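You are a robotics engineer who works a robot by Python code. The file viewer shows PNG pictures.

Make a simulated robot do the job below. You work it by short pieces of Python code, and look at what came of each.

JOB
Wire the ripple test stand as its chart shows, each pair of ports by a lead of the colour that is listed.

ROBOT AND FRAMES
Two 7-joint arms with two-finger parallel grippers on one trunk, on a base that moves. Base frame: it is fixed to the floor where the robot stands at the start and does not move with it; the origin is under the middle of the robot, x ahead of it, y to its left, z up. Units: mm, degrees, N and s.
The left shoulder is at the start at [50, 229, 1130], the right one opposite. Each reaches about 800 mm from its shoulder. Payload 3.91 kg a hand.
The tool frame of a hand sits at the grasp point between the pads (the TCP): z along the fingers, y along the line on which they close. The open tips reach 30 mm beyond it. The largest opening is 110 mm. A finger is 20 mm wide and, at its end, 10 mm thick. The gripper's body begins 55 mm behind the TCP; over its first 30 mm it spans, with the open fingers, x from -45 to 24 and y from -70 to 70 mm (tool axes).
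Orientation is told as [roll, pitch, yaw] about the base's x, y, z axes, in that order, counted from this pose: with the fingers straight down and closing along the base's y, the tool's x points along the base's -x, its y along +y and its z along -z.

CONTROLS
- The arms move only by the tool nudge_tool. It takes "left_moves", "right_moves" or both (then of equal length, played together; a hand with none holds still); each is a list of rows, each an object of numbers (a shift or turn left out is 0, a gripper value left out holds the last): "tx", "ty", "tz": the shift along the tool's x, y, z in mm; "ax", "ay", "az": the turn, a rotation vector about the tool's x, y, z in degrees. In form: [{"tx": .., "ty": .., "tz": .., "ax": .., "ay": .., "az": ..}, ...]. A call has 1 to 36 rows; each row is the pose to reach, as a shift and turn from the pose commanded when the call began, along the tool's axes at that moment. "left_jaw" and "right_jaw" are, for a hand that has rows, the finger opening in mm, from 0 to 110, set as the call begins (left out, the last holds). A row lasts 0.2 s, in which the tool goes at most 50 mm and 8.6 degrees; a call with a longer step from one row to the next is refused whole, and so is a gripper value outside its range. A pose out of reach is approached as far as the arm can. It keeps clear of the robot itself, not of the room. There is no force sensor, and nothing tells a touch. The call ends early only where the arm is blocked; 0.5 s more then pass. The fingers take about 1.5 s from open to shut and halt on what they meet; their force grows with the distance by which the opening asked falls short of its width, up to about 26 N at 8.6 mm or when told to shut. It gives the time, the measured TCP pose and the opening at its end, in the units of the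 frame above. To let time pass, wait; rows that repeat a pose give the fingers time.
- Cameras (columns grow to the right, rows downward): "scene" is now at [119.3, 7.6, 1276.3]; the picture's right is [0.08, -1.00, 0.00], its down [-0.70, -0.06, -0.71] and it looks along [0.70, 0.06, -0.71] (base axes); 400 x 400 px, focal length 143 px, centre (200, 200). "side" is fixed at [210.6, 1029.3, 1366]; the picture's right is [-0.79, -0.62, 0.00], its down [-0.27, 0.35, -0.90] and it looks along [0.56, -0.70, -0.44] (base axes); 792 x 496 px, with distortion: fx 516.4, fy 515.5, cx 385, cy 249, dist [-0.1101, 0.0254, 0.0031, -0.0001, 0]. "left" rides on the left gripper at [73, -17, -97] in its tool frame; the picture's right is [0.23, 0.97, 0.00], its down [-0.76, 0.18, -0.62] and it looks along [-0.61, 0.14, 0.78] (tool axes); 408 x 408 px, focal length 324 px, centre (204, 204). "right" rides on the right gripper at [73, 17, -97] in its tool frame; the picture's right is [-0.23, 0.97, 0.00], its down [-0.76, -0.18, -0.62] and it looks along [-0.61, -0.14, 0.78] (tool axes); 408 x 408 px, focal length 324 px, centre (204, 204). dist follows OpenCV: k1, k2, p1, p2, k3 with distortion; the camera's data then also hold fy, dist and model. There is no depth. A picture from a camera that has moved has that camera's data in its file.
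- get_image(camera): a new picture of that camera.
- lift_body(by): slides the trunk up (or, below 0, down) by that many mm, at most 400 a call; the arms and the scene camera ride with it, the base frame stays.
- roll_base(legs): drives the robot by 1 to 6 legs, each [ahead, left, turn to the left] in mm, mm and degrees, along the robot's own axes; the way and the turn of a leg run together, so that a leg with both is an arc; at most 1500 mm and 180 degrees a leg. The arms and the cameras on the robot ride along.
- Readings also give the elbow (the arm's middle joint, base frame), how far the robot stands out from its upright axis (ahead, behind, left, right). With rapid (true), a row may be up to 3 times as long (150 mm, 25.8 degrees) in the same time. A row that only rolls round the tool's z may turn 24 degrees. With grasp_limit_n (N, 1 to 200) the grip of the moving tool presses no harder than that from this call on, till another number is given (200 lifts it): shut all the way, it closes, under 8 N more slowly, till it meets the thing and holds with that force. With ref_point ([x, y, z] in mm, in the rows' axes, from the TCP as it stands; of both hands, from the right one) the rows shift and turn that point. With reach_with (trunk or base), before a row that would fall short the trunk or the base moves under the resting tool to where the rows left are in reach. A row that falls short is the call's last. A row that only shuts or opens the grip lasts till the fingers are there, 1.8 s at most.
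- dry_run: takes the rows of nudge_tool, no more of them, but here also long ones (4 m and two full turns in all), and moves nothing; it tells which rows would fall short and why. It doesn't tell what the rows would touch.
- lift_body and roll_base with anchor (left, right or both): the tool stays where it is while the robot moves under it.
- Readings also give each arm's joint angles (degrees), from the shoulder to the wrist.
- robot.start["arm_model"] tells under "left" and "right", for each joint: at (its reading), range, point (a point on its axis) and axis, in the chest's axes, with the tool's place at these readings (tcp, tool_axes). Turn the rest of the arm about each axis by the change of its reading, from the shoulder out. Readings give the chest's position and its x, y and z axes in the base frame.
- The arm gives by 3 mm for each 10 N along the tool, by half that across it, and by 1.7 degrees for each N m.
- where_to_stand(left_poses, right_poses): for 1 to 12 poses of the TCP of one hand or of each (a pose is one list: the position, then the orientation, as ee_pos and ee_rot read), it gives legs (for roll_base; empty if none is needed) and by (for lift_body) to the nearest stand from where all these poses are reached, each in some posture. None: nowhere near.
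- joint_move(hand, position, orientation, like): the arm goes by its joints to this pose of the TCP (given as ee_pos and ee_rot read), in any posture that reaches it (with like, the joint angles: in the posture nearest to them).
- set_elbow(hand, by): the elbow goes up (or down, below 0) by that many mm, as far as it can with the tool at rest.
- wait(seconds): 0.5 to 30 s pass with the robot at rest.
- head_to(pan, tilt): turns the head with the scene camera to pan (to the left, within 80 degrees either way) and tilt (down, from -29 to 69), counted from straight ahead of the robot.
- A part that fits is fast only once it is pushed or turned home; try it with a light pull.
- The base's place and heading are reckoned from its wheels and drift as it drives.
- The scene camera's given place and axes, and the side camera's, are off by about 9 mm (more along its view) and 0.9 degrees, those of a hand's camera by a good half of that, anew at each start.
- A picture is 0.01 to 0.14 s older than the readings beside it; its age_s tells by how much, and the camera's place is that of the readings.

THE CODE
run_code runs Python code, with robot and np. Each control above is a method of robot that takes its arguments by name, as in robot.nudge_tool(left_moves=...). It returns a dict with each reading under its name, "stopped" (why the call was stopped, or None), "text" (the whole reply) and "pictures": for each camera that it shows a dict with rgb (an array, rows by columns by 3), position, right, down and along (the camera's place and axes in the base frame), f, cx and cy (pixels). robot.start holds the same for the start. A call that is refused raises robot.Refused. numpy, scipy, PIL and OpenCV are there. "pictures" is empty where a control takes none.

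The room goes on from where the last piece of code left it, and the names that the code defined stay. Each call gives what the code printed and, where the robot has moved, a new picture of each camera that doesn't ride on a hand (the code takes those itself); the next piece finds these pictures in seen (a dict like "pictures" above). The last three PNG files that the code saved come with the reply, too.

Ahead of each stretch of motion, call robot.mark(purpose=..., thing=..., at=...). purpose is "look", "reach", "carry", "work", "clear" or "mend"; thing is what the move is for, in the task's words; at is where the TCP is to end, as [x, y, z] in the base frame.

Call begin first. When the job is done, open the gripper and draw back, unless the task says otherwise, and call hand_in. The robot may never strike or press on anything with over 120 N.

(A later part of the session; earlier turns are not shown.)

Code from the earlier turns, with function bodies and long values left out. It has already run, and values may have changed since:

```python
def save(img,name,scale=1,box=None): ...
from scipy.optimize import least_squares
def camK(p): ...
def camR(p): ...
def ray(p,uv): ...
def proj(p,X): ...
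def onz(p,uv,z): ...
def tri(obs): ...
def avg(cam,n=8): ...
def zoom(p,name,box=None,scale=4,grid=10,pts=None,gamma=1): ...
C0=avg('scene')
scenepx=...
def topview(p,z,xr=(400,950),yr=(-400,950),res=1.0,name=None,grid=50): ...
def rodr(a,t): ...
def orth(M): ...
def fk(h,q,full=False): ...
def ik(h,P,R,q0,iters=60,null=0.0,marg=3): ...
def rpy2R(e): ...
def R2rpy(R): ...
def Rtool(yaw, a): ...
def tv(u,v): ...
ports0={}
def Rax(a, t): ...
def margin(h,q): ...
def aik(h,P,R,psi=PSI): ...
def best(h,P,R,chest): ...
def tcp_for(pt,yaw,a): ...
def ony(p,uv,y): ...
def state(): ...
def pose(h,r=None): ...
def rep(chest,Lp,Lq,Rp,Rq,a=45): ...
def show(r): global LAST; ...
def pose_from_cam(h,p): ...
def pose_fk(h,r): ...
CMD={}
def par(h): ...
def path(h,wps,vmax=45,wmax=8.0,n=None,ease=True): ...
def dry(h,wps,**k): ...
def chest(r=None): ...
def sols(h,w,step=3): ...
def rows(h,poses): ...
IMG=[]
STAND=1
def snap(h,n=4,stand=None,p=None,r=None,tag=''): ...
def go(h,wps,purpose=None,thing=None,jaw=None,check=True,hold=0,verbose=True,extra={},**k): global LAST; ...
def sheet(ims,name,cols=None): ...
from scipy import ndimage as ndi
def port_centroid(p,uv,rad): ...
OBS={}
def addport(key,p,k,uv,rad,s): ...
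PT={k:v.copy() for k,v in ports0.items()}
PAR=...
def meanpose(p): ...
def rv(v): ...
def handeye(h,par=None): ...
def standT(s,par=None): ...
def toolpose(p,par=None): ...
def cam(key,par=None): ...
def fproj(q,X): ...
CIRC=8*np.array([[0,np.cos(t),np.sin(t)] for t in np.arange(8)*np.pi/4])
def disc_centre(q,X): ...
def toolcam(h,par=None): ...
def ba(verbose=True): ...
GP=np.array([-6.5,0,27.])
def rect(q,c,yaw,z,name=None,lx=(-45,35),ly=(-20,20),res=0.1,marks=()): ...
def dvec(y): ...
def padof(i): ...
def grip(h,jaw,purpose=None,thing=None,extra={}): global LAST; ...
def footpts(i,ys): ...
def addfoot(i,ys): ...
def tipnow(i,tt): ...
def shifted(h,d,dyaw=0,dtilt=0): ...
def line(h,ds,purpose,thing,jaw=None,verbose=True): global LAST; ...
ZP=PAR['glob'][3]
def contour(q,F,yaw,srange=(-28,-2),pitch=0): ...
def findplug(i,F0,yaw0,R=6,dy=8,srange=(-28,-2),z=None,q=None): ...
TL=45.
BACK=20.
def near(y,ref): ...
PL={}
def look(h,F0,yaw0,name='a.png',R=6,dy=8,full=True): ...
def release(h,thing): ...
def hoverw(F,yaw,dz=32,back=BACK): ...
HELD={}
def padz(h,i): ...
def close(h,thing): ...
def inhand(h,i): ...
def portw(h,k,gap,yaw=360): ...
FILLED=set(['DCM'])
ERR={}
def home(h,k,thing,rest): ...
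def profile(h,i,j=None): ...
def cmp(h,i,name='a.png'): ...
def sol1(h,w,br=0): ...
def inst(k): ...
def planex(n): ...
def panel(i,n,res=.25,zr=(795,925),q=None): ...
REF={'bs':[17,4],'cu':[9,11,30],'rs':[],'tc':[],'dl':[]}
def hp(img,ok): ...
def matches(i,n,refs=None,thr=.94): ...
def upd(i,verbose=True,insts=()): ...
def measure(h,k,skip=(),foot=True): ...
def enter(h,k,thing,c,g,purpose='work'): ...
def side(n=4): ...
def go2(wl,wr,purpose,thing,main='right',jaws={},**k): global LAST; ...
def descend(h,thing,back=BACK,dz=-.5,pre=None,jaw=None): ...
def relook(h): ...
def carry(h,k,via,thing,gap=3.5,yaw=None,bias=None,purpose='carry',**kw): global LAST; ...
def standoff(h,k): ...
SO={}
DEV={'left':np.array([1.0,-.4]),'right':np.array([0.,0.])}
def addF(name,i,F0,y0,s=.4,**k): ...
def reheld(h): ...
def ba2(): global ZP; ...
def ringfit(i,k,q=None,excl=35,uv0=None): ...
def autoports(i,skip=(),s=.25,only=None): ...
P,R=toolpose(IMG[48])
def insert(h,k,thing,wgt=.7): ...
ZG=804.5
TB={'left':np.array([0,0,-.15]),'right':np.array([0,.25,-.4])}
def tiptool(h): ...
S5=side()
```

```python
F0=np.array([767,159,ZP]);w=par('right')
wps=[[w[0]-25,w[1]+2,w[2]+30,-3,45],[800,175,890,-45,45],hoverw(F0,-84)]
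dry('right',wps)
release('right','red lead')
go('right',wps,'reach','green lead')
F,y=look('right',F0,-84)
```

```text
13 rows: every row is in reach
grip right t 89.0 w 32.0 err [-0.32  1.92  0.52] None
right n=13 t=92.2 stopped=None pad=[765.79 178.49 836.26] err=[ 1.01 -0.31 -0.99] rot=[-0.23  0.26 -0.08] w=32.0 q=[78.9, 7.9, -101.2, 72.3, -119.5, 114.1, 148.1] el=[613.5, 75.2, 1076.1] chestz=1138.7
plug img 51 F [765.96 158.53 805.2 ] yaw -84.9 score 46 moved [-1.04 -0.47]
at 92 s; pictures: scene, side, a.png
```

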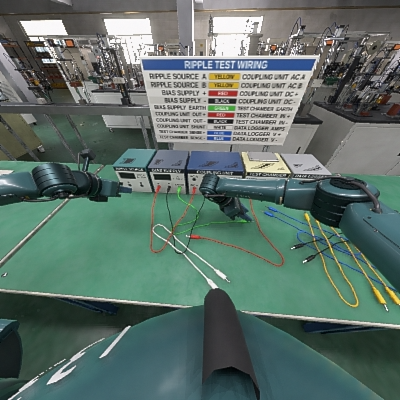

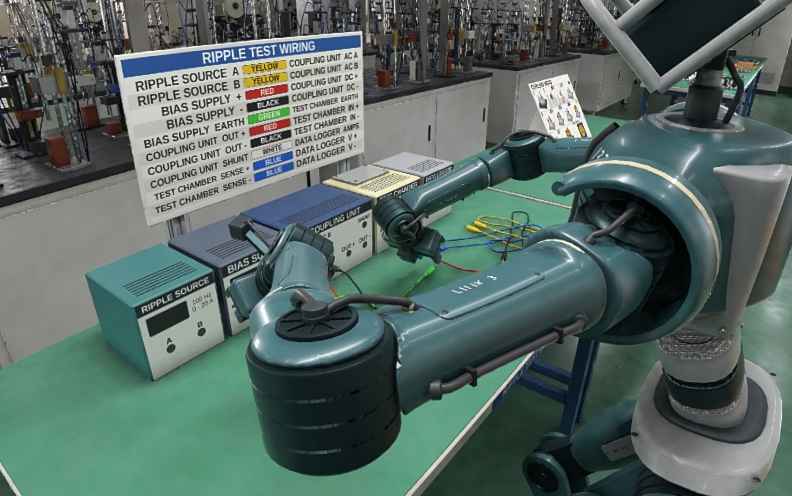

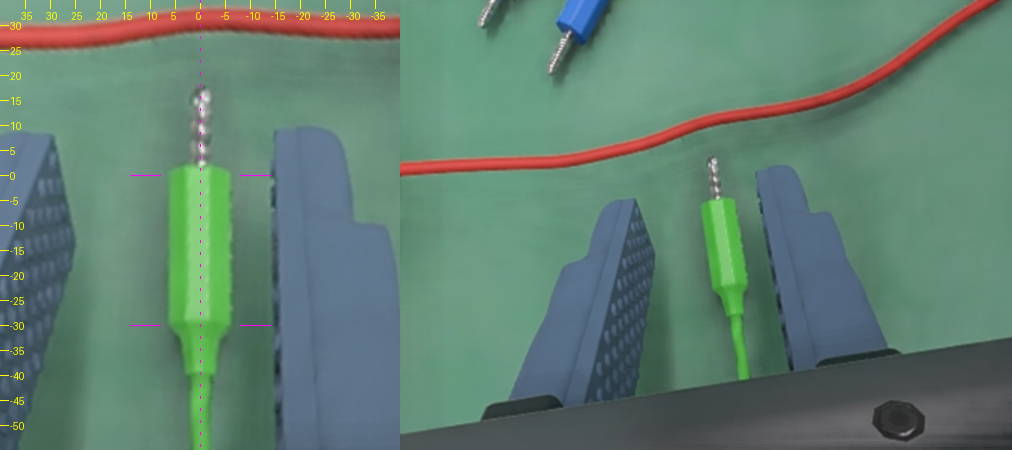

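```python
def descend(h,thing,back=BACK,dz=0,pre=None,jaw=None):
    F,y,i=PL[h]['F'],PL[h]['yaw'],PL[h]['i'];w=par(h);y=near(y,w[3])
    off=w[:3]-padz(h,i);P,R=toolpose(IMG[i]);yo=w[3]-near(np.degrees(np.arctan2(R[0,1],-R[1,1])),w[3])
    t=F-back*dvec(y)+off;t[2]=ZG+.1+dz;wps=[[*t,y+yo,TL]]
    if pre: wps=[[*(t+a*dvec(y)+b*dvec(y+90)+[0,0,c]),y+yo,TL] for a,b,c in pre]+wps
    go(h,wps,'reach',thing,vmax=14,wmax=4,verbose=False,jaw=jaw)
    p=snap(h);j=p['id'];F2,y2,s=findplug(j,F,y,R=3,dy=4);P,R=toolpose(p)
    rel=Rtool(0,TL)@(R.T@(F2-P)-GP);dyaw=near(y2-np.degrees(np.arctan2(R[0,1],-R[1,1])),0)
    print('down img',j,'plug rel pad',rel,'dyaw',round(dyaw,1),'score',round(s),'shift',F2-F)
    PL[h]=dict(F=F2,yaw=y2,i=j)
    if abs(rel[1])>3 or abs(dyaw)>6 or not 17.5<rel[0]<25.5 or not -1<rel[2]<2.5:
        zoom(p,'a.png',(110,50,330,250),4,grid=20,gamma=.7);raise RuntimeError('check the plug')
descend('right','green lead');close('right','green lead')
w=par('right')
carry('right','TE',[[w[0]+2,w[1]+3,850,w[3]+10,45],[805,165,892,-25,45]],'green lead to TEST CHAMBER EARTH',gap=4.5)
```

```text
down img 52 plug rel pad [19.88  1.43  0.85] dyaw 0.4 score 47 shift [0.21 1.32 0.  ]
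grip right t 94.0 w 11.2 err [-1.26  0.7  -0.59] None
held img 53 rel pad [20.09  0.97  1.09] dyaw 4.9 score 42
right n=17 t=97.6 stopped=None w=11.2 q=[100.5, 36.5, -121.2, 100.0, -137.3, 51.2, 89.4] el=[567.6, -71.7, 1178.4]
img 54 OP[-0.44  0.48] OM[0.07 0.52] SH[0.07 0.3 ] TE[-0.1   0.42] IM[-0.4   0.42]
foot 54 [-0.16 -0.24 -0.26 -0.34 -0.41 -0.36]
upd 54 [ 0.13 -0.09  0.2  -0.06 -0.03 -0.03] sd [0.13 0.11 0.18] n 9 rms 0.53
port-tip [ 5.15  0.96 -0.38] dev [-0.65 -0.16  0.18] axis yaw,pitch [-0.27  0.02] chestz 1143.3
in-hand shift [-0.47 -0.91]
at 98 s; pictures: scene, side, a.png
```

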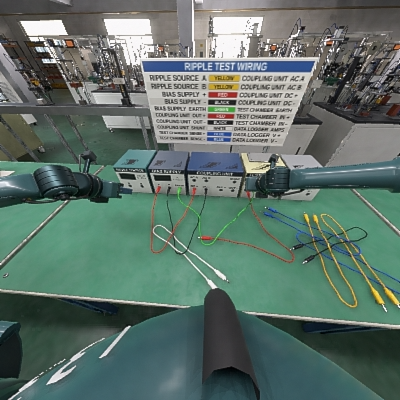

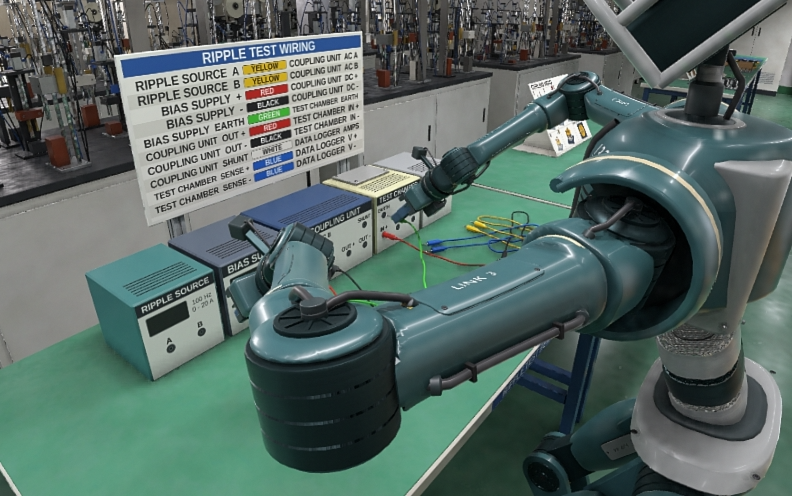

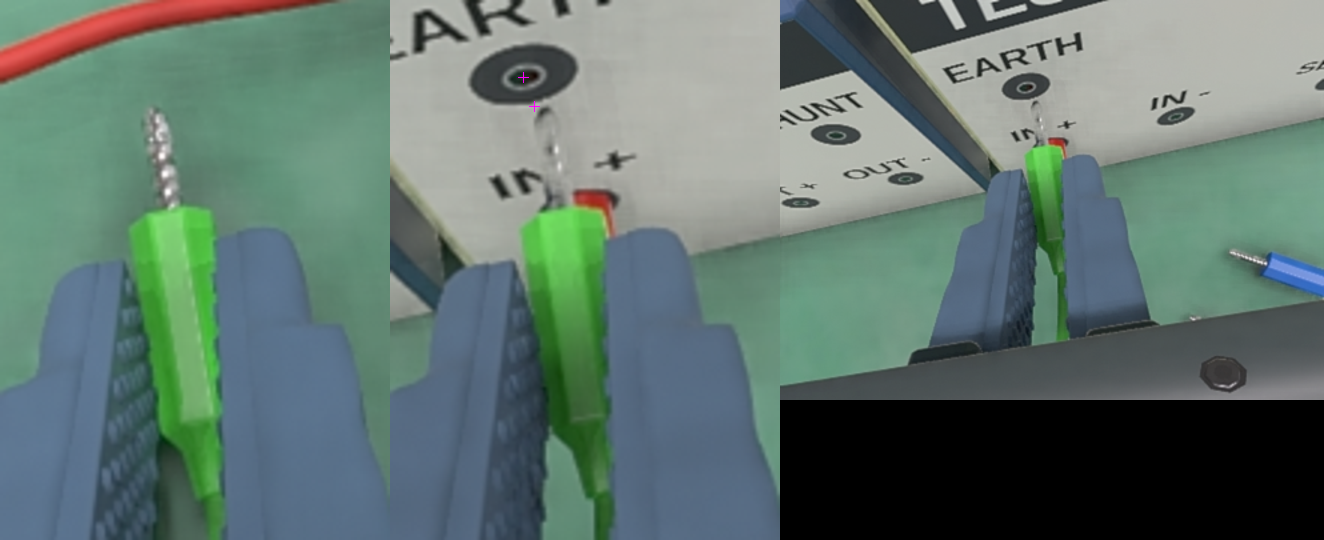

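```python
LAT={'left':-.15,'right':-.12}
def along(q,F,yaw,rng=1.6):
    """front edge of the plug's body along its axis"""
    img=np.sqrt(q['rgb'].astype(float))*16;d=dvec(yaw);l=dvec(yaw+90);s=np.arange(-rng-1,rng+1.01,.05);G=0
    for lat in(-5,-4.2,-3.4,3.4,4.2,5):
        uv=fproj(q,F+lat*l+[0,0,min(6,8.485-abs(lat))]+s[:,None]*d)
        G=G+np.stack([ndi.map_coordinates(img[...,c],[uv[:,1]-.5,uv[:,0]-.5],order=3) for c in range(3)],1)
    g=np.linalg.norm(G[14:]-G[:-14],axis=1);s=s[7:-7];w=np.clip(g-.6*g.max(),0,None)*(np.abs(s-s[g.argmax()])<.9)
    return (w@s)/w.sum()
def reheld(h,j=None,F0=None):
    j=HELD[h]['i'] if j is None else j;F0=HELD[h]['F'] if F0 is None else F0
    P,R=toolpose(IMG[j]);ty=np.degrees(np.arctan2(R[0,1],-R[1,1]));F=np.r_[F0[:2],ZP];F=F+(LAT[h]-(F-P)@R[:,1])*dvec(ty+90)*np.sign(R[:,1]@dvec(ty+90))*1
    lat=(Rtool(0,TL)@(R.T@(F-P)-GP))[1];F=F+(LAT[h]-lat)*dvec(ty+90)
    F=F+along(cam(j),F,ty,2.5)*dvec(ty)
    HELD[h]=dict(i=j,Ft=R.T@(F-P),dt=R.T@dvec(ty),F=F,ty=ty);print('held img',j,Rtool(0,TL)@(HELD[h]['Ft']-GP))
def close(h,thing):
    r=grip(h,0,'reach',thing);p=snap(h);reheld(h,p['id'],PL[h]['F'])
    if not 10<r[h+'_width']<12.2: raise RuntimeError('width')
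def inhand(h,i):
    H=HELD[h];q=cam(H['i']);q['rgb']=IMG[i]['rgb'];return np.array([along(q,H['F'],H['ty']),0])
reheld('right');print(inhand('right',54))
P,R=toolpose(IMG[54]);tip=P+R@tiptool('right');ERR['right']=PT['TE']-tip;IMG[54]['dev']=tip-(CMD['right'][0]+CMD['right'][1]@tiptool('right'));print(ERR['right'],IMG[54]['dev'])
q=cam(54);zoom(IMG[54],'a.png',(160,45,225,125),6,grid=0,pts=[fproj(q,PT['TE']),fproj(q,tip)],gamma=.8)
```

```text
held img 53 [20.02 -0.12  1.09]
[0.02 0.  ]
[ 5.23  2.05 -0.38] [-0.66 -0.16  0.19]
at 98 s; pictures: a.png
```

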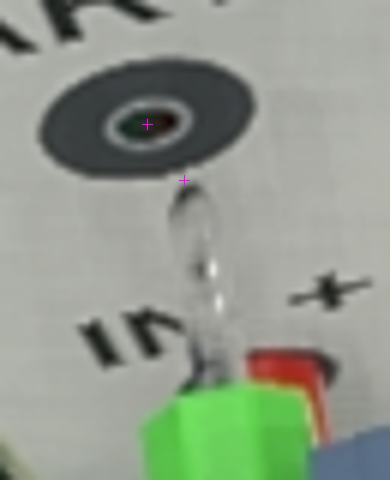

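```python
DEV['right']=np.array([.5,0.])
insert('right','TE','green lead into TEST CHAMBER EARTH')
```

```text
correction [ 1.85 -0.33]
right line t=98.7 stopped=None pad=[881.2  149.32 892.81] err=[-0.84 -1.05 -0.57] rot=[ 0.07 -0.   -0.03] w=11.2
img 55 OP[1.65 0.29] OM[1.79 0.32] SH[2.68 0.34] IM[0.26 0.42]
foot 55 [-0.13 -0.17 -0.3  -0.27 -0.35]
upd 55 [-0.19  0.43  1.3  -0.02 -0.02 -0.04] sd [0.13 0.13 0.2 ] n 2 rms 0.49
port-tip [-5.6  -0.06 -0.51] dev [-1.06  0.1   0.64] axis yaw,pitch [-0.17  0.02] chestz 1143.3
in-hand shift [-0.31  0.  ]
right line t=100.9 stopped=None pad=[893.08 150.45 892.06] err=[-0.84  0.15 -1.37] rot=[-0.  -0.2 -0.2] w=11.2
img 56 OP[0.57 1.08] OM[0.87 1.14] SH[1.43 1.41] IM[-0.01  1.3 ]
foot 56 [-0.92 -0.88 -0.86 -0.9  -0.84]
upd 56 [ 0.49  0.14  0.75 -0.05 -0.01 -0.03] sd [0.13 0.16 0.2 ] n 0 rms 0.47
port-tip [-18.64  -0.1   -0.46] dev [0.18 0.13 0.59] axis yaw,pitch [-0.09  0.19] chestz 1143.7
in-hand shift [0.79 0.  ] depth 19.44
at 101 s; pictures: scene, side, b.png
```

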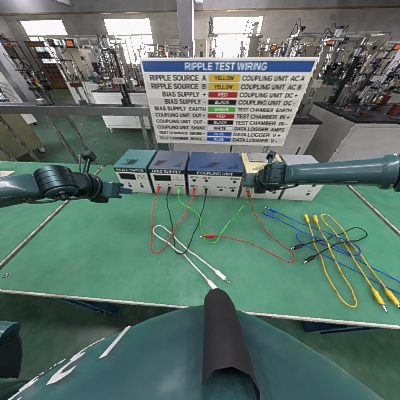

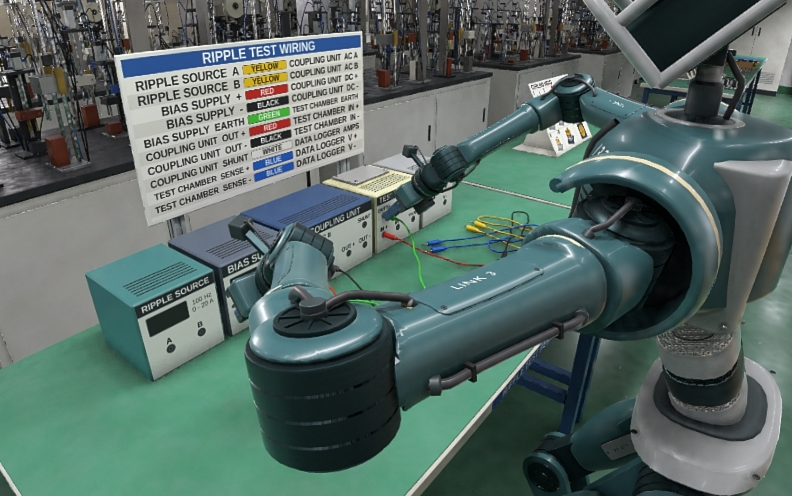

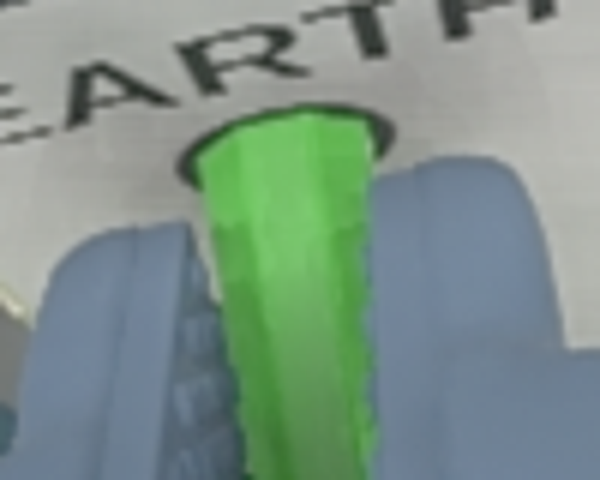

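```python
TB['right'][2]=-.8
sc_obs=dict(scenepx);sc_obs.update(t_w1=(149.6,207.2),t_w2=(141.6,212.3),t_bB1=(279.8,215.2),t_bB2=(276.6,220.6),t_kR2=(207,198.5),t_kR1=(203,192.4),t_g2=(184.8,178.3),t_rL2=(89.4,195.4),t_bA2=(194.7,172.3))
def scam(p,x=None,stand=None):
    x=SCX if x is None else x;q=dict(p);M=camR(p);Rs,ts=standT(STAND if stand is None else stand)
    q['position']=Rs@(p['position']+M.T@x[:3])+ts;M=rv(x[3:])@M@Rs.T;q['right'],q['down'],q['along']=M;return q
def f(x):
    q=scam(C0,x,0);return np.r_[np.concatenate([(fproj(q,PT[k])-uv)/.3 for k,uv in sc_obs.items()]),x/[8,8,12,1,1,1]]
r=least_squares(f,np.zeros(6),loss='soft_l1');SCX=r.x;print(SCX,np.abs(r.fun).max())
def scene(n=4): return scam(avg('scene',n))
C3=scene();topview(C3,803,xr=(450,930),yr=(-380,620),res=.7,name='a.png')
```

```text
[-0.09  1.92 12.73 -0.74 -0.18 -0.12] 4.271766715956934
at 101 s; pictures: a.png
```

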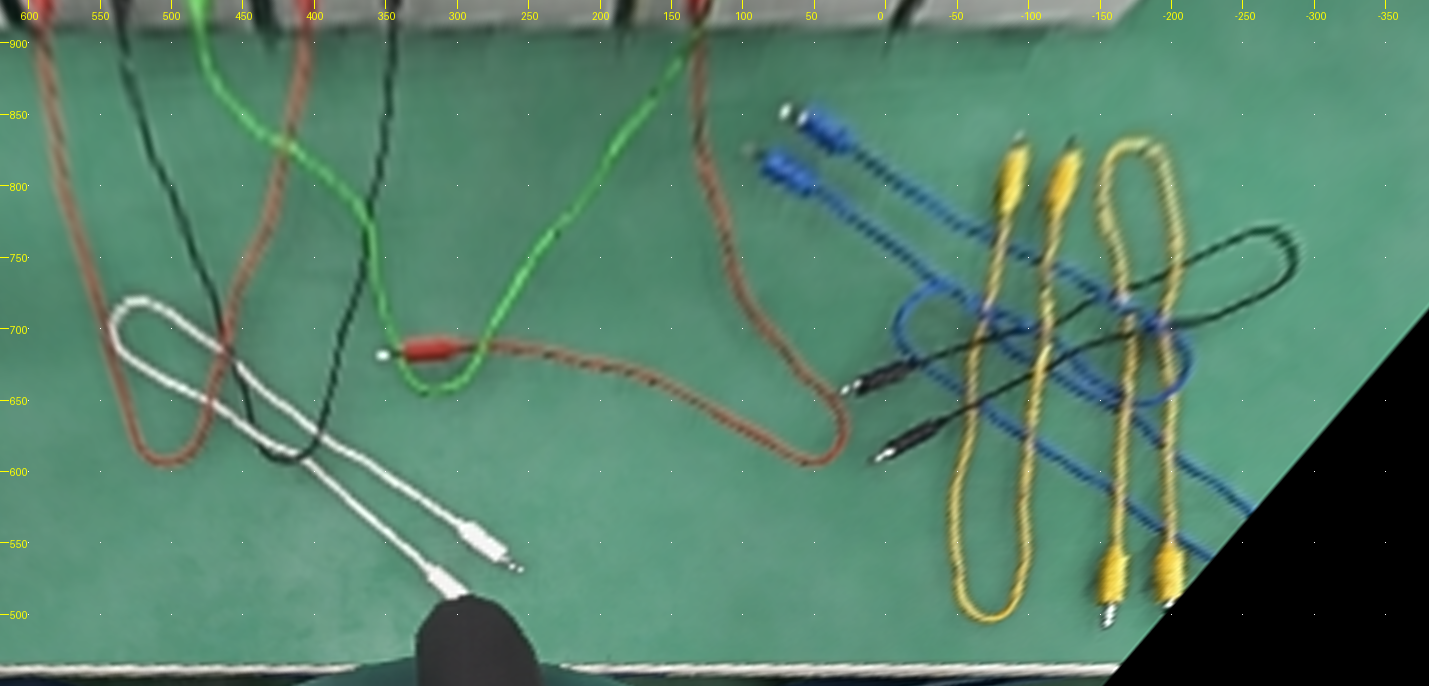

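```python
F0=np.array([683,337,ZP]);w=par('right')
release('right','green lead')
go('right',[[w[0]-25,w[1]+2,w[2]+32,3,45],[760,260,925,55,45],hoverw(F0,92)],'reach','red lead',jaw=28)
F,y=look('right',F0,92)
```

```text
grip right t 102.2 w 32.1 err [-0.24 -0.75  0.53] None
right n=14 t=105.5 stopped=None pad=[683.2  317.24 837.39] err=[-0.4   0.27  0.21] rot=[-0.11  0.21  0.01] w=28.3 q=[83.6, 38.1, -109.3, 102.9, -66.0, 31.3, -48.6] el=[564.2, -78.4, 1107.6] chestz=1143.8
plug img 57 F [685.45 339.55 805.2 ] yaw 95.5 score 86 moved [2.45 2.55]
at 105 s; pictures: scene, side, a.png
```

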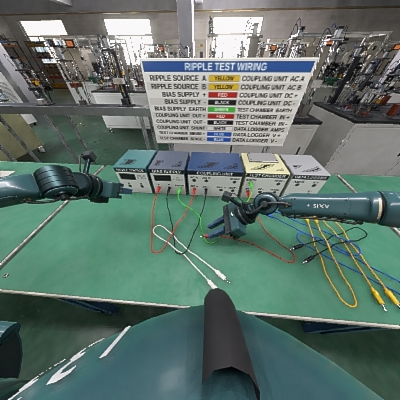

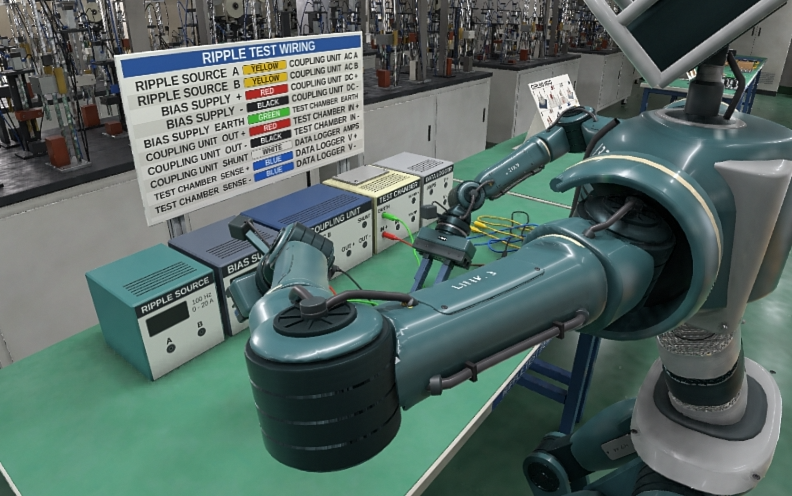

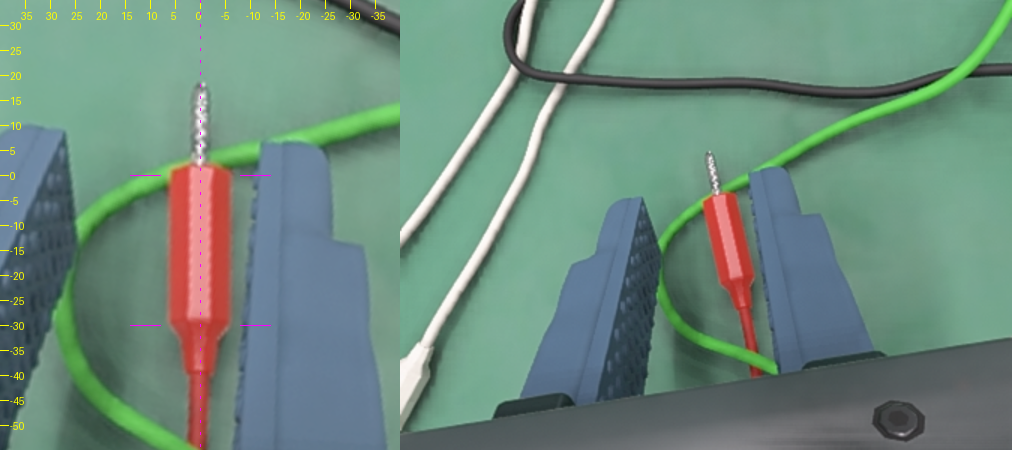

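```python
descend('right','red lead',jaw=19,back=20.5);close('right','red lead')
w=par('right')
carry('right','OP',[[w[0]+4,w[1]-2,835,w[3]-8,45],[770,292,862,35,45]],'red lead to COUPLING UNIT OUT +',gap=4.5)
```

```text
down img 58 plug rel pad [20.53  0.16  0.31] dyaw -0.1 score 78 shift [-0.53 -0.18  0.  ]
grip right t 107.3 w 11.3 err [-0.32 -0.04  0.31] None
held img 59 [20.38 -0.12  0.32]
right n=18 t=111.3 stopped=None w=11.3 q=[74.8, 20.0, -95.7, 87.5, -149.9, 67.3, 83.3] el=[598.5, 9.5, 1065.7]
img 60 OP[0.08 0.39] OM[0.42 0.42]
foot 60 [-0.1  -0.12 -0.15 -0.21 -0.22]
upd 60 [ 0.37  0.18 -0.23 -0.07  0.04 -0.02] sd [0.13 0.1  0.19] n 12 rms 0.51
port-tip [ 4.97 -0.34 -0.21] dev [-0.47  0.84  0.21] axis yaw,pitch [0.1  0.17] chestz 1147.0
in-hand shift [-0.16  0.  ]
at 111 s; pictures: scene, side, a.png
```

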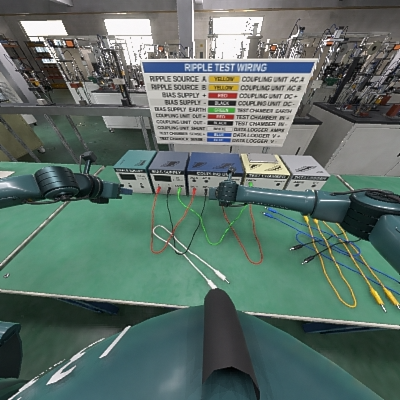

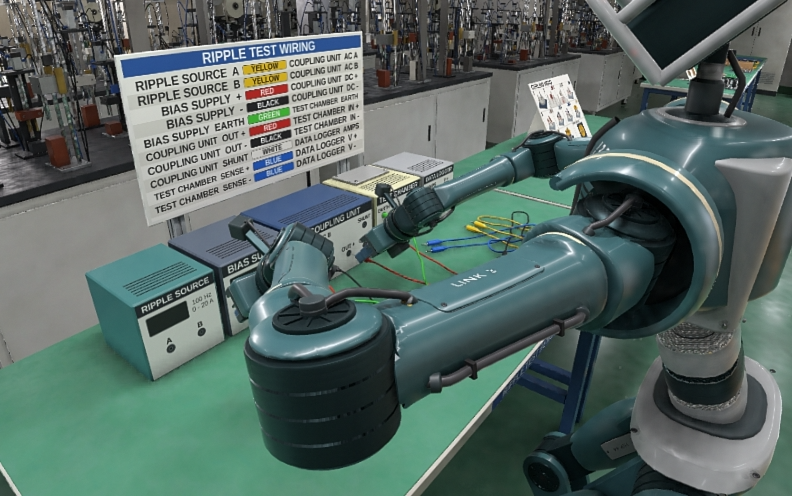

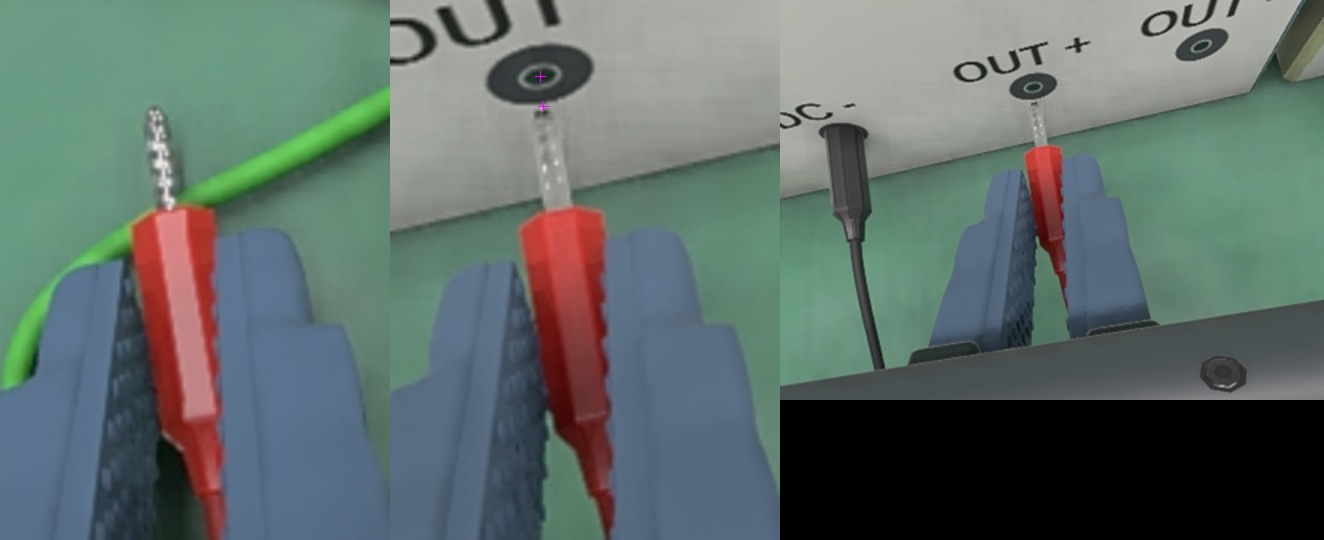

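```python
ERR['right'][2]-=.3
insert('right','OP','red lead into COUPLING UNIT OUT +')
C3=scene();topview(C3,803,xr=(450,930),yr=(-380,400),res=.7,name='a.png')
```

```text
correction [-0.24 -0.45]
right line t=112.4 stopped=None pad=[880.1  275.68 844.11] err=[-1.09  0.84 -0.08] rot=[-0.07 -0.    0.03] w=11.3
img 61 OM[0.19 0.24]
foot 61 [ 0.02 -0.01 -0.06 -0.23 -0.09]
upd 61 [ 0.25  0.14 -0.25 -0.07  0.02 -0.03] sd [0.12 0.09 0.2 ] n 12 rms 0.48
port-tip [-5.39  0.11  0.51] dev [-1.07  0.63 -0.07] axis yaw,pitch [0.07 0.04] chestz 1147.0
in-hand shift [-0.39  0.  ]
right line t=113.9 stopped=None pad=[893.2  275.25 843.61] err=[ 0.21  0.34 -0.58] rot=[ 0.  -0.   0.2] w=11.3
img 62 OM[0.65 0.41]
foot 62 [ 0.09 -0.01 -0.15 -0.27]
upd 62 [ 0.23  0.43  0.07 -0.09  0.04 -0.05] sd [0.11 0.09 0.2 ] n 11 rms 0.6
port-tip [-19.13  -0.02   0.52] dev [ 0.86  0.76 -0.08] axis yaw,pitch [0.18 0.12] chestz 1143.7
in-hand shift [0.69 0.  ] depth 19.82
at 114 s; pictures: scene, side, b.png, a.png
```

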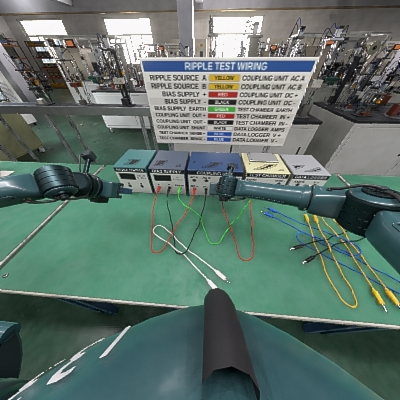

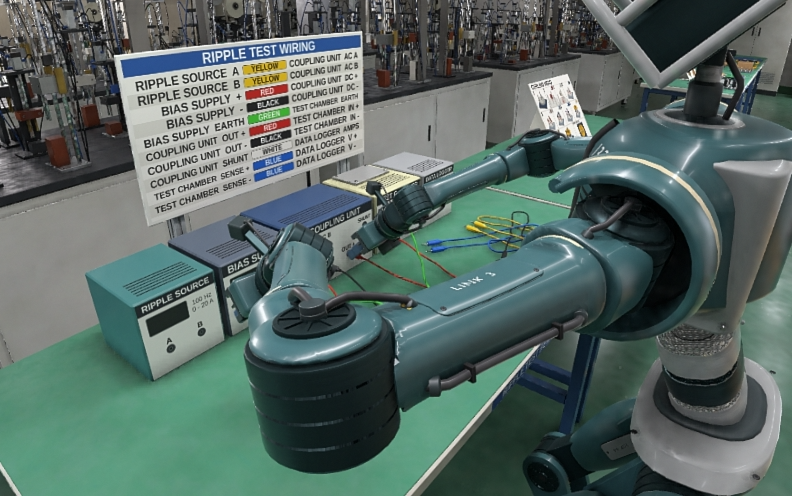

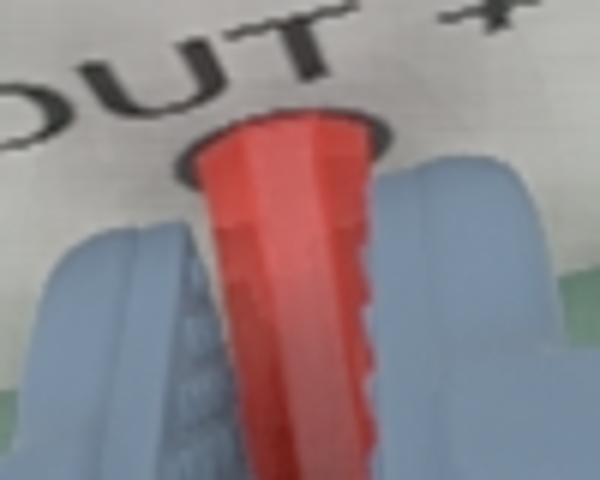

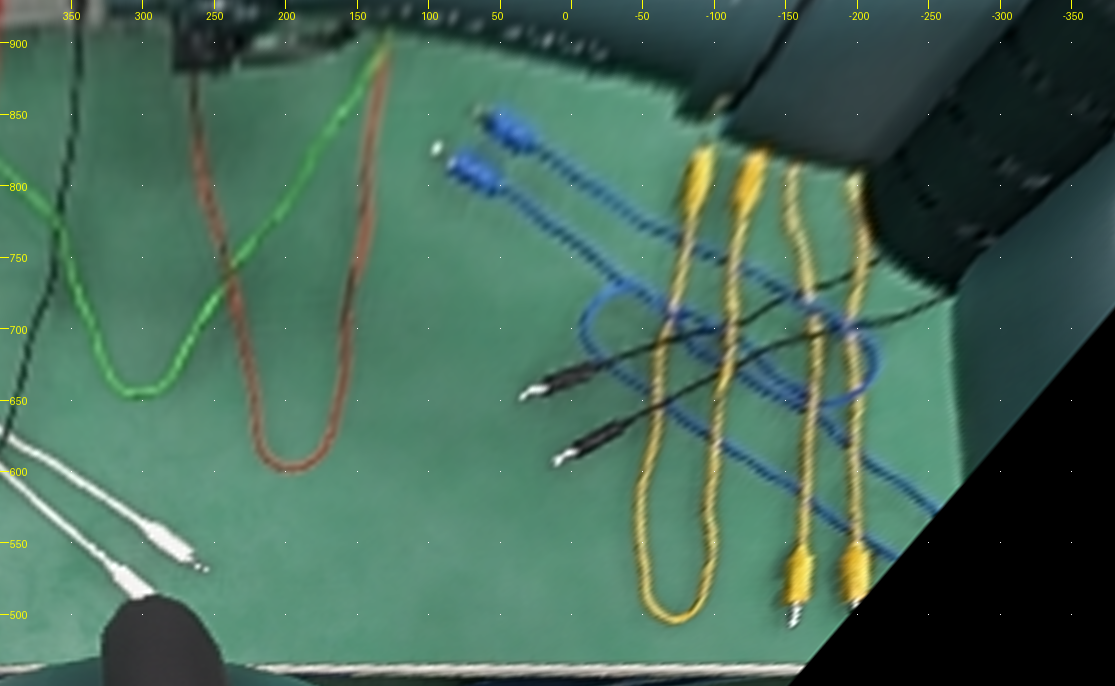

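```python
TB['right'][2]=-.55;TB['left'][2]=0.
def close(h,thing):
    r=grip(h,0,'reach',thing);p=snap(h);j=p['id'];P,R=toolpose(p)
    PAR['i%d'%j]=np.array([0,0,.6*(par(h)[2]-(P+R@GP)[2]),0,0,0]);reheld(h,j,PL[h]['F'])
    if not 10<r[h+'_width']<12.2: raise RuntimeError('width')
release('right','red lead');w=par('right')
go('right',[[w[0]-25,w[1],w[2]+35,0,45],[780,170,950,0,45],[660,-110,965,-2,45]],'reach','yellow lead',jaw=100)
p=snap('right');q=cam(p['id'])
zoom(p,'a.png',(0,0,408,290),3,grid=0,gamma=.8)
topview(q,803,xr=(590,860),yr=(-300,60),res=.3,name='b.png')
```

```text
grip right t 114.7 w 32.0 err [-0.79 -0.76 -0.48] None
right n=13 t=117.8 stopped=None pad=[ 659.03 -109.99  966.74] err=[-1.01 -0.11  1.71] rot=[ 0.14 -0.1   0.24] w=100.8 q=[83.9, 109.5, -88.7, 132.0, -115.3, 45.2, 34.7] el=[224.4, -200.6, 1148.0] chestz=1139.5
at 118 s; pictures: scene, side, a.png, b.png
```

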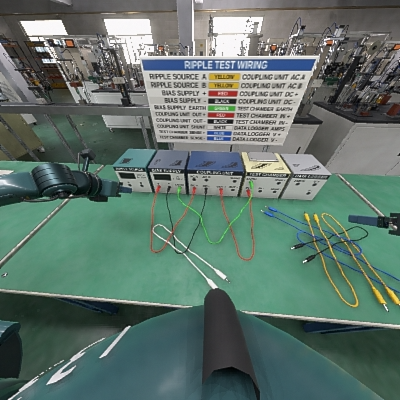

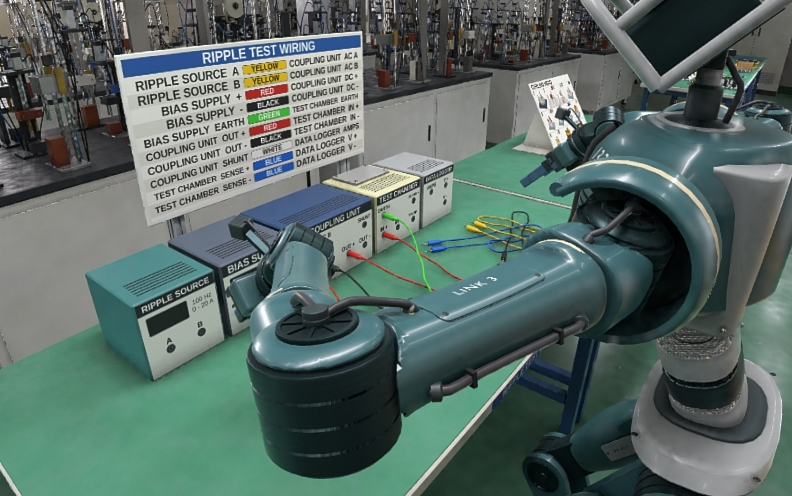

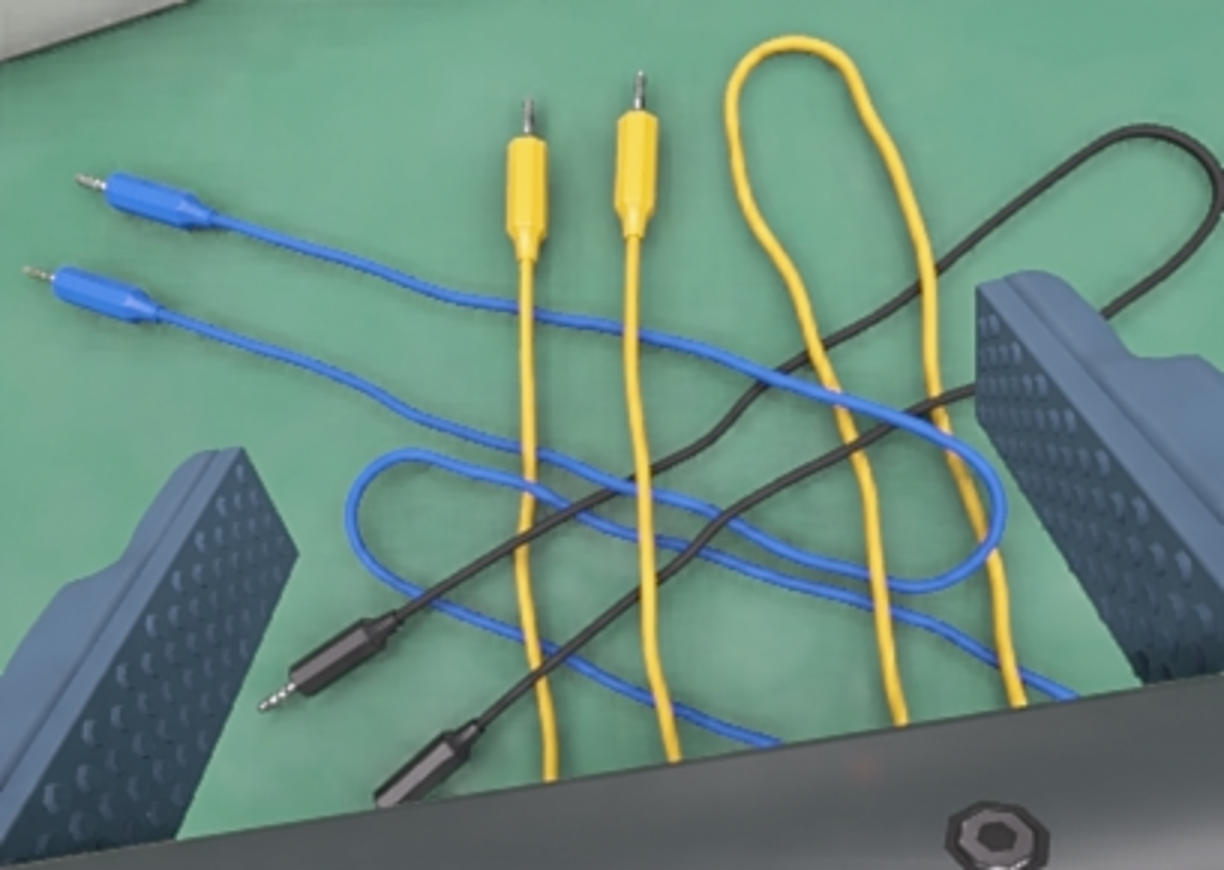

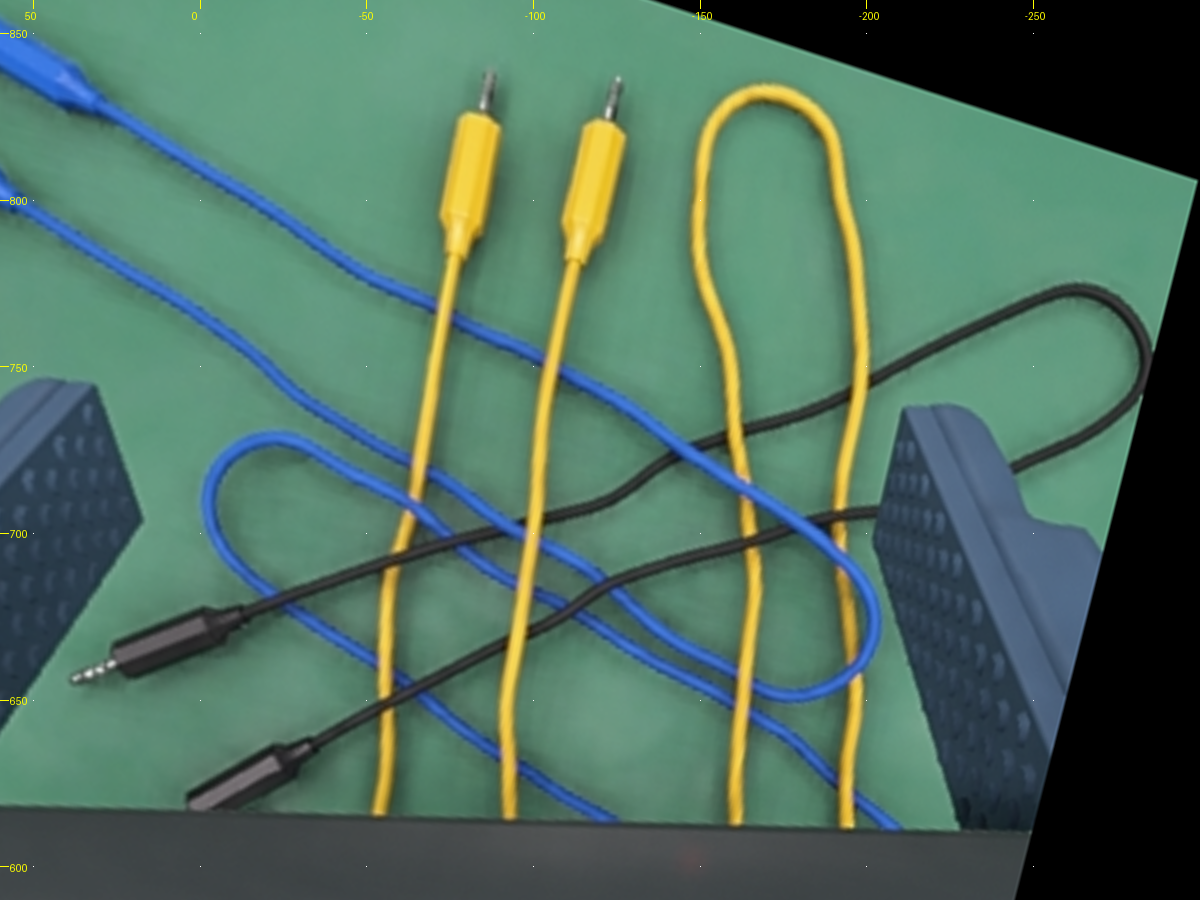

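```python
i63=p['id']
for w in([580,520,1000,70,45],[620,560,1000,75,45],[660,600,1000,80,45],[680,600,1080,80,45],[600,450,1100,70,45],[640,620,1050,85,65]): print('right',w,sol1('right',w))
for x in(540,600,660):
    for y in(60,110,160): print('left',x,y,sol1('left',[x,y,805,-100,45]).split('|')[1])
F,y,s=findplug(i63,np.array([818,-120,ZP]),-11);print(F,y,s)
```

```text
right [580, 520, 1000, 70, 45] m27 [93, 4, -89, 116, 60, -58, -128] ez1158[971,1395] | m27 [93, 4, -89, 116, -120, 58, 52] ez1158[971,1395]
right [620, 560, 1000, 75, 45] m23 [93, 0, -89, 101, 69, -51, -145] ez1157[978,1363] | m23 [93, 0, -89, 101, -111, 51, 35] ez1157[969,1363]
right [660, 600, 1000, 80, 45] m7 [101, -7, -98, 84, 91, -38, -165] ez1195[1103,1302] | m16 [93, -7, -90, 84, -97, 46, 15] ez1156[996,1316]
right [680, 600, 1080, 80, 45] m10 [129, -13, -117, 77, 152, -27, 162] ez1320[1312,1328] | m15 [105, -8, -89, 77, -80, 48, 6] ez1220[1067,1350]
right [600, 450, 1100, 70, 45] m24 [142, 15, -112, 120, 107, -23, -145] ez1373[1000,1435] | m24 [142, 15, -112, 120, -73, 23, 35] ez1373[1000,1435]
right [640, 620, 1050, 85, 65] m20 [103, -3, -101, 92, 77, -14, -152] ez1207[1080,1331] | m21 [92, -2, -91, 92, -106, 26, 20] ez1151[962,1331]
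left 540 60  m18 [56, -5, -91, 89, -118, 46, -8] ez968[968,1151]
left 540 110  m27 [55, 4, -90, 99, -119, 48, -8] ez961[961,1200]
left 540 160  m36 [56, 13, -91, 107, -118, 46, -8] ez970[970,1225]
left 600 60  m17 [60, -6, -90, 78, -104, 44, -22] ez987[967,1150]
left 600 110  m27 [62, 4, -91, 88, -104, 43, -20] ez992[969,1197]
left 600 160  m36 [60, 13, -90, 97, -104, 44, -22] ez988[963,1207]
left 660 60  m14 [64, -9, -89, 64, -89, 44, -38] ez1007[966,1133]
left 660 110  m24 [66, 1, -91, 75, -88, 43, -36] ez1011[960,1178]
left 660 160  m33 [64, 10, -90, 84, -90, 44, -37] ez1006[961,1191]
[ 818.37 -121.35  805.2 ] -13.449898761816069 110.12504224427025
at 118 s; pictures: none, as the robot has not moved
```

```python
go('right',[[760,-112,880,-10,45],hoverw(F,y)],'reach','yellow lead',jaw=25,vmax=35)
F,y=look('right',F,y);autoports(PL['right']['i'],skip=FILLED)
```

```text
right n=7 t=119.5 stopped=None pad=[ 799.16 -116.95  835.79] err=[ 0.28 -0.28 -1.39] rot=[0.02 0.1  0.05] w=25.6 q=[73.0, 75.6, -97.0, 102.5, -145.4, 41.4, 70.1] el=[401.1, -198.0, 1108.1] chestz=1139.5
plug img 64 F [ 818.11 -123.15  805.2 ] yaw -13.0 score 107 moved [-0.26 -1.8 ]
img 64
at 120 s; pictures: scene, side, a.png
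```

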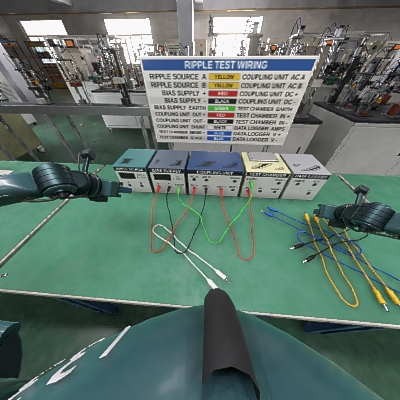

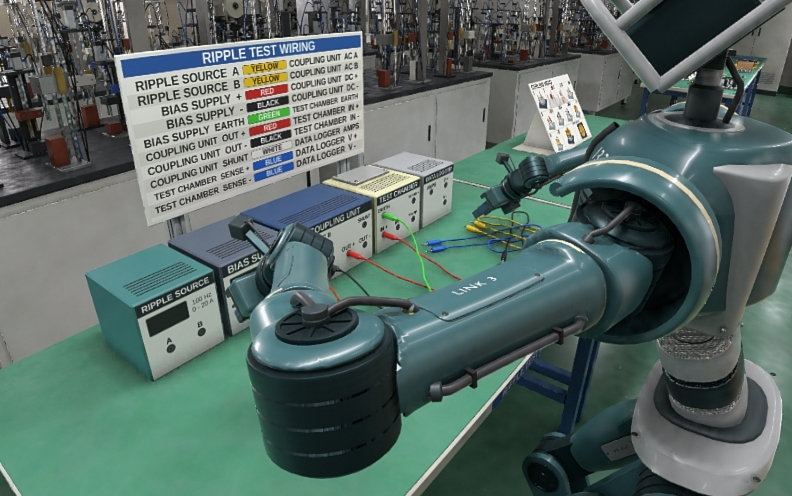

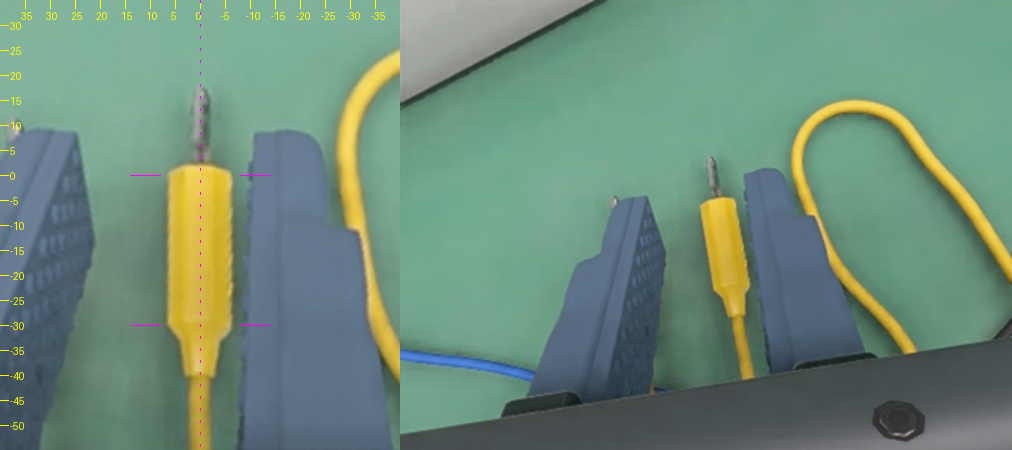

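```python
descend('right','yellow lead');close('right','yellow lead')
w=par('right')
go('right',[[w[0]-4,w[1]+3,870,w[3]+8,45],[725,-35,955,35,45],[610,130,935,80,45],[575,300,905,88,45]],'carry','yellow lead out of the pile',vmax=35)
C4=scene();topview(C4,803,xr=(430,930),yr=(-380,400),res=.7,name='a.png')
print(inhand('right',snap('right')['id']))
```

```text
down img 65 plug rel pad [19.95  0.16  0.93] dyaw 0.1 score 114 shift [-0.39 -0.22  0.  ]
grip right t 121.4 w 10.7 err [0.04 0.39 0.31] None
held img 66 [20.26 -0.12  0.74]
right n=20 t=125.9 stopped=None pad=[574.96 301.31 905.36] err=[0.01 1.39 0.41] rot=[-0.2   0.08  0.07] w=10.7 q=[85.2, 52.4, -103.0, 134.0, -97.5, 35.5, -8.9] el=[513.4, -137.9, 1119.2] chestz=1141.7
[-0.66  0.  ]
at 126 s; pictures: scene, side, a.png
```

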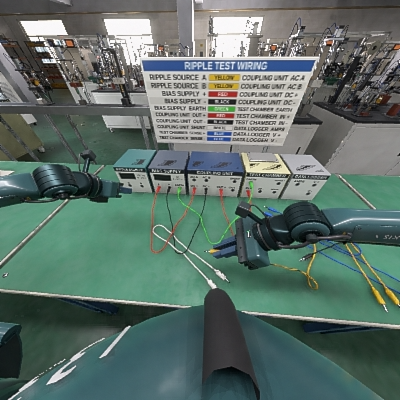

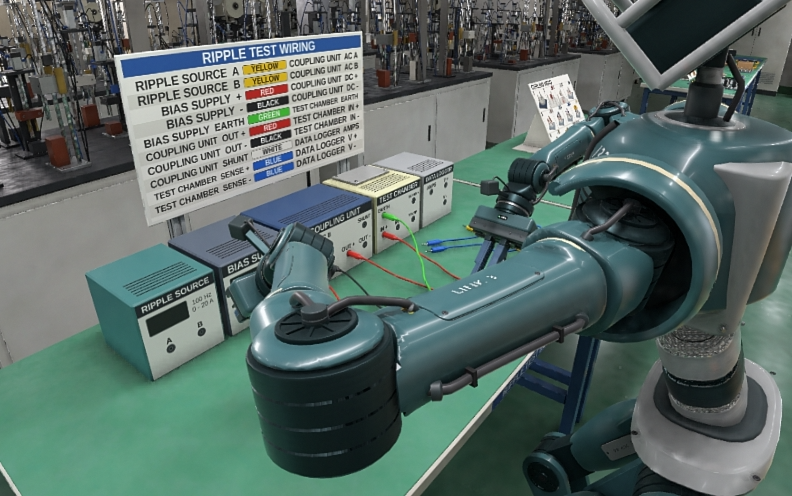

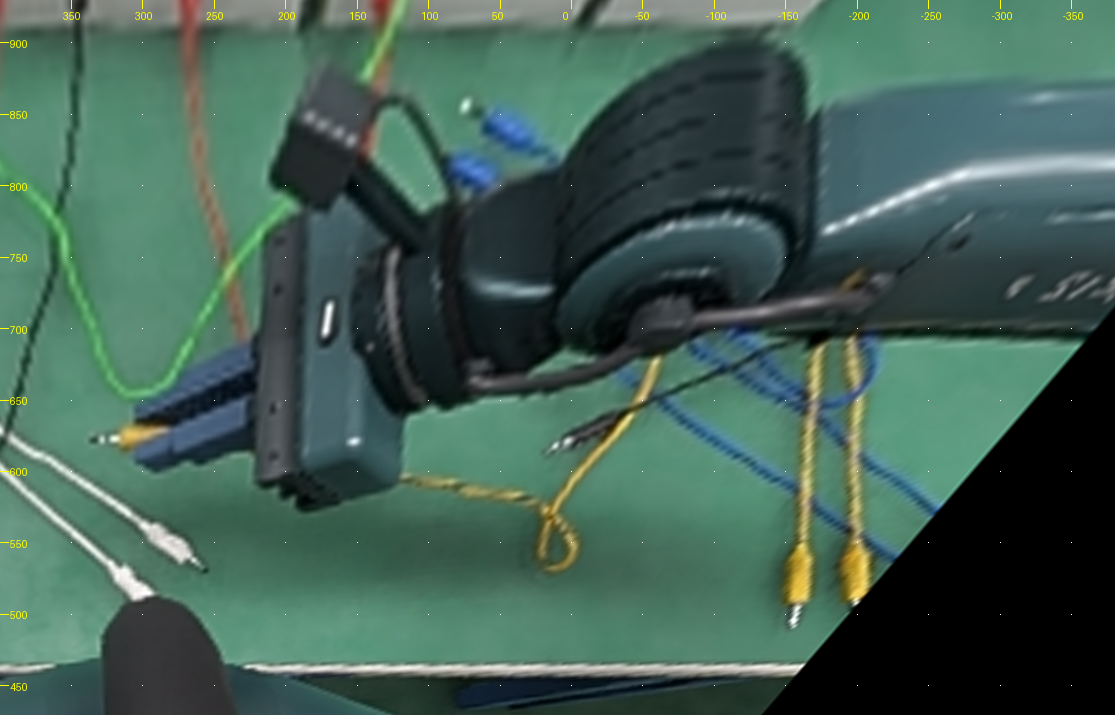

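```python
go2([[735,720,965,330,45],[690,790,985,300,45]],[[590,450,925,82,45],[640,590,975,80,45]],'carry','yellow lead out of the pile',vmax=30)
C4=scene();topview(C4,803,xr=(430,930),yr=(-380,400),res=.7,name='a.png')
print(inhand('right',snap('right')['id']))
```

```text
left n=12 t=129.9 stopped=None pad=[688.71 791.09 983.21] err=[-1.35  1.25 -1.89] w=32.0 q=[106.8, 93.5, -104.9, 86.4, -48.6, 74.9, -71.8] el=[320.5, 866.0, 1132.0] chestz=1136.7
right n=12 t=129.9 stopped=None pad=[639.53 590.73 975.34] err=[-0.38  0.68  0.31] w=10.7 q=[88.4, -4.9, -89.2, 90.2, -105.5, 47.6, 20.0] el=[618.6, 144.9, 1130.3] chestz=1136.7
[-0.37  0.  ]
at 130 s; pictures: scene, side, a.png
```

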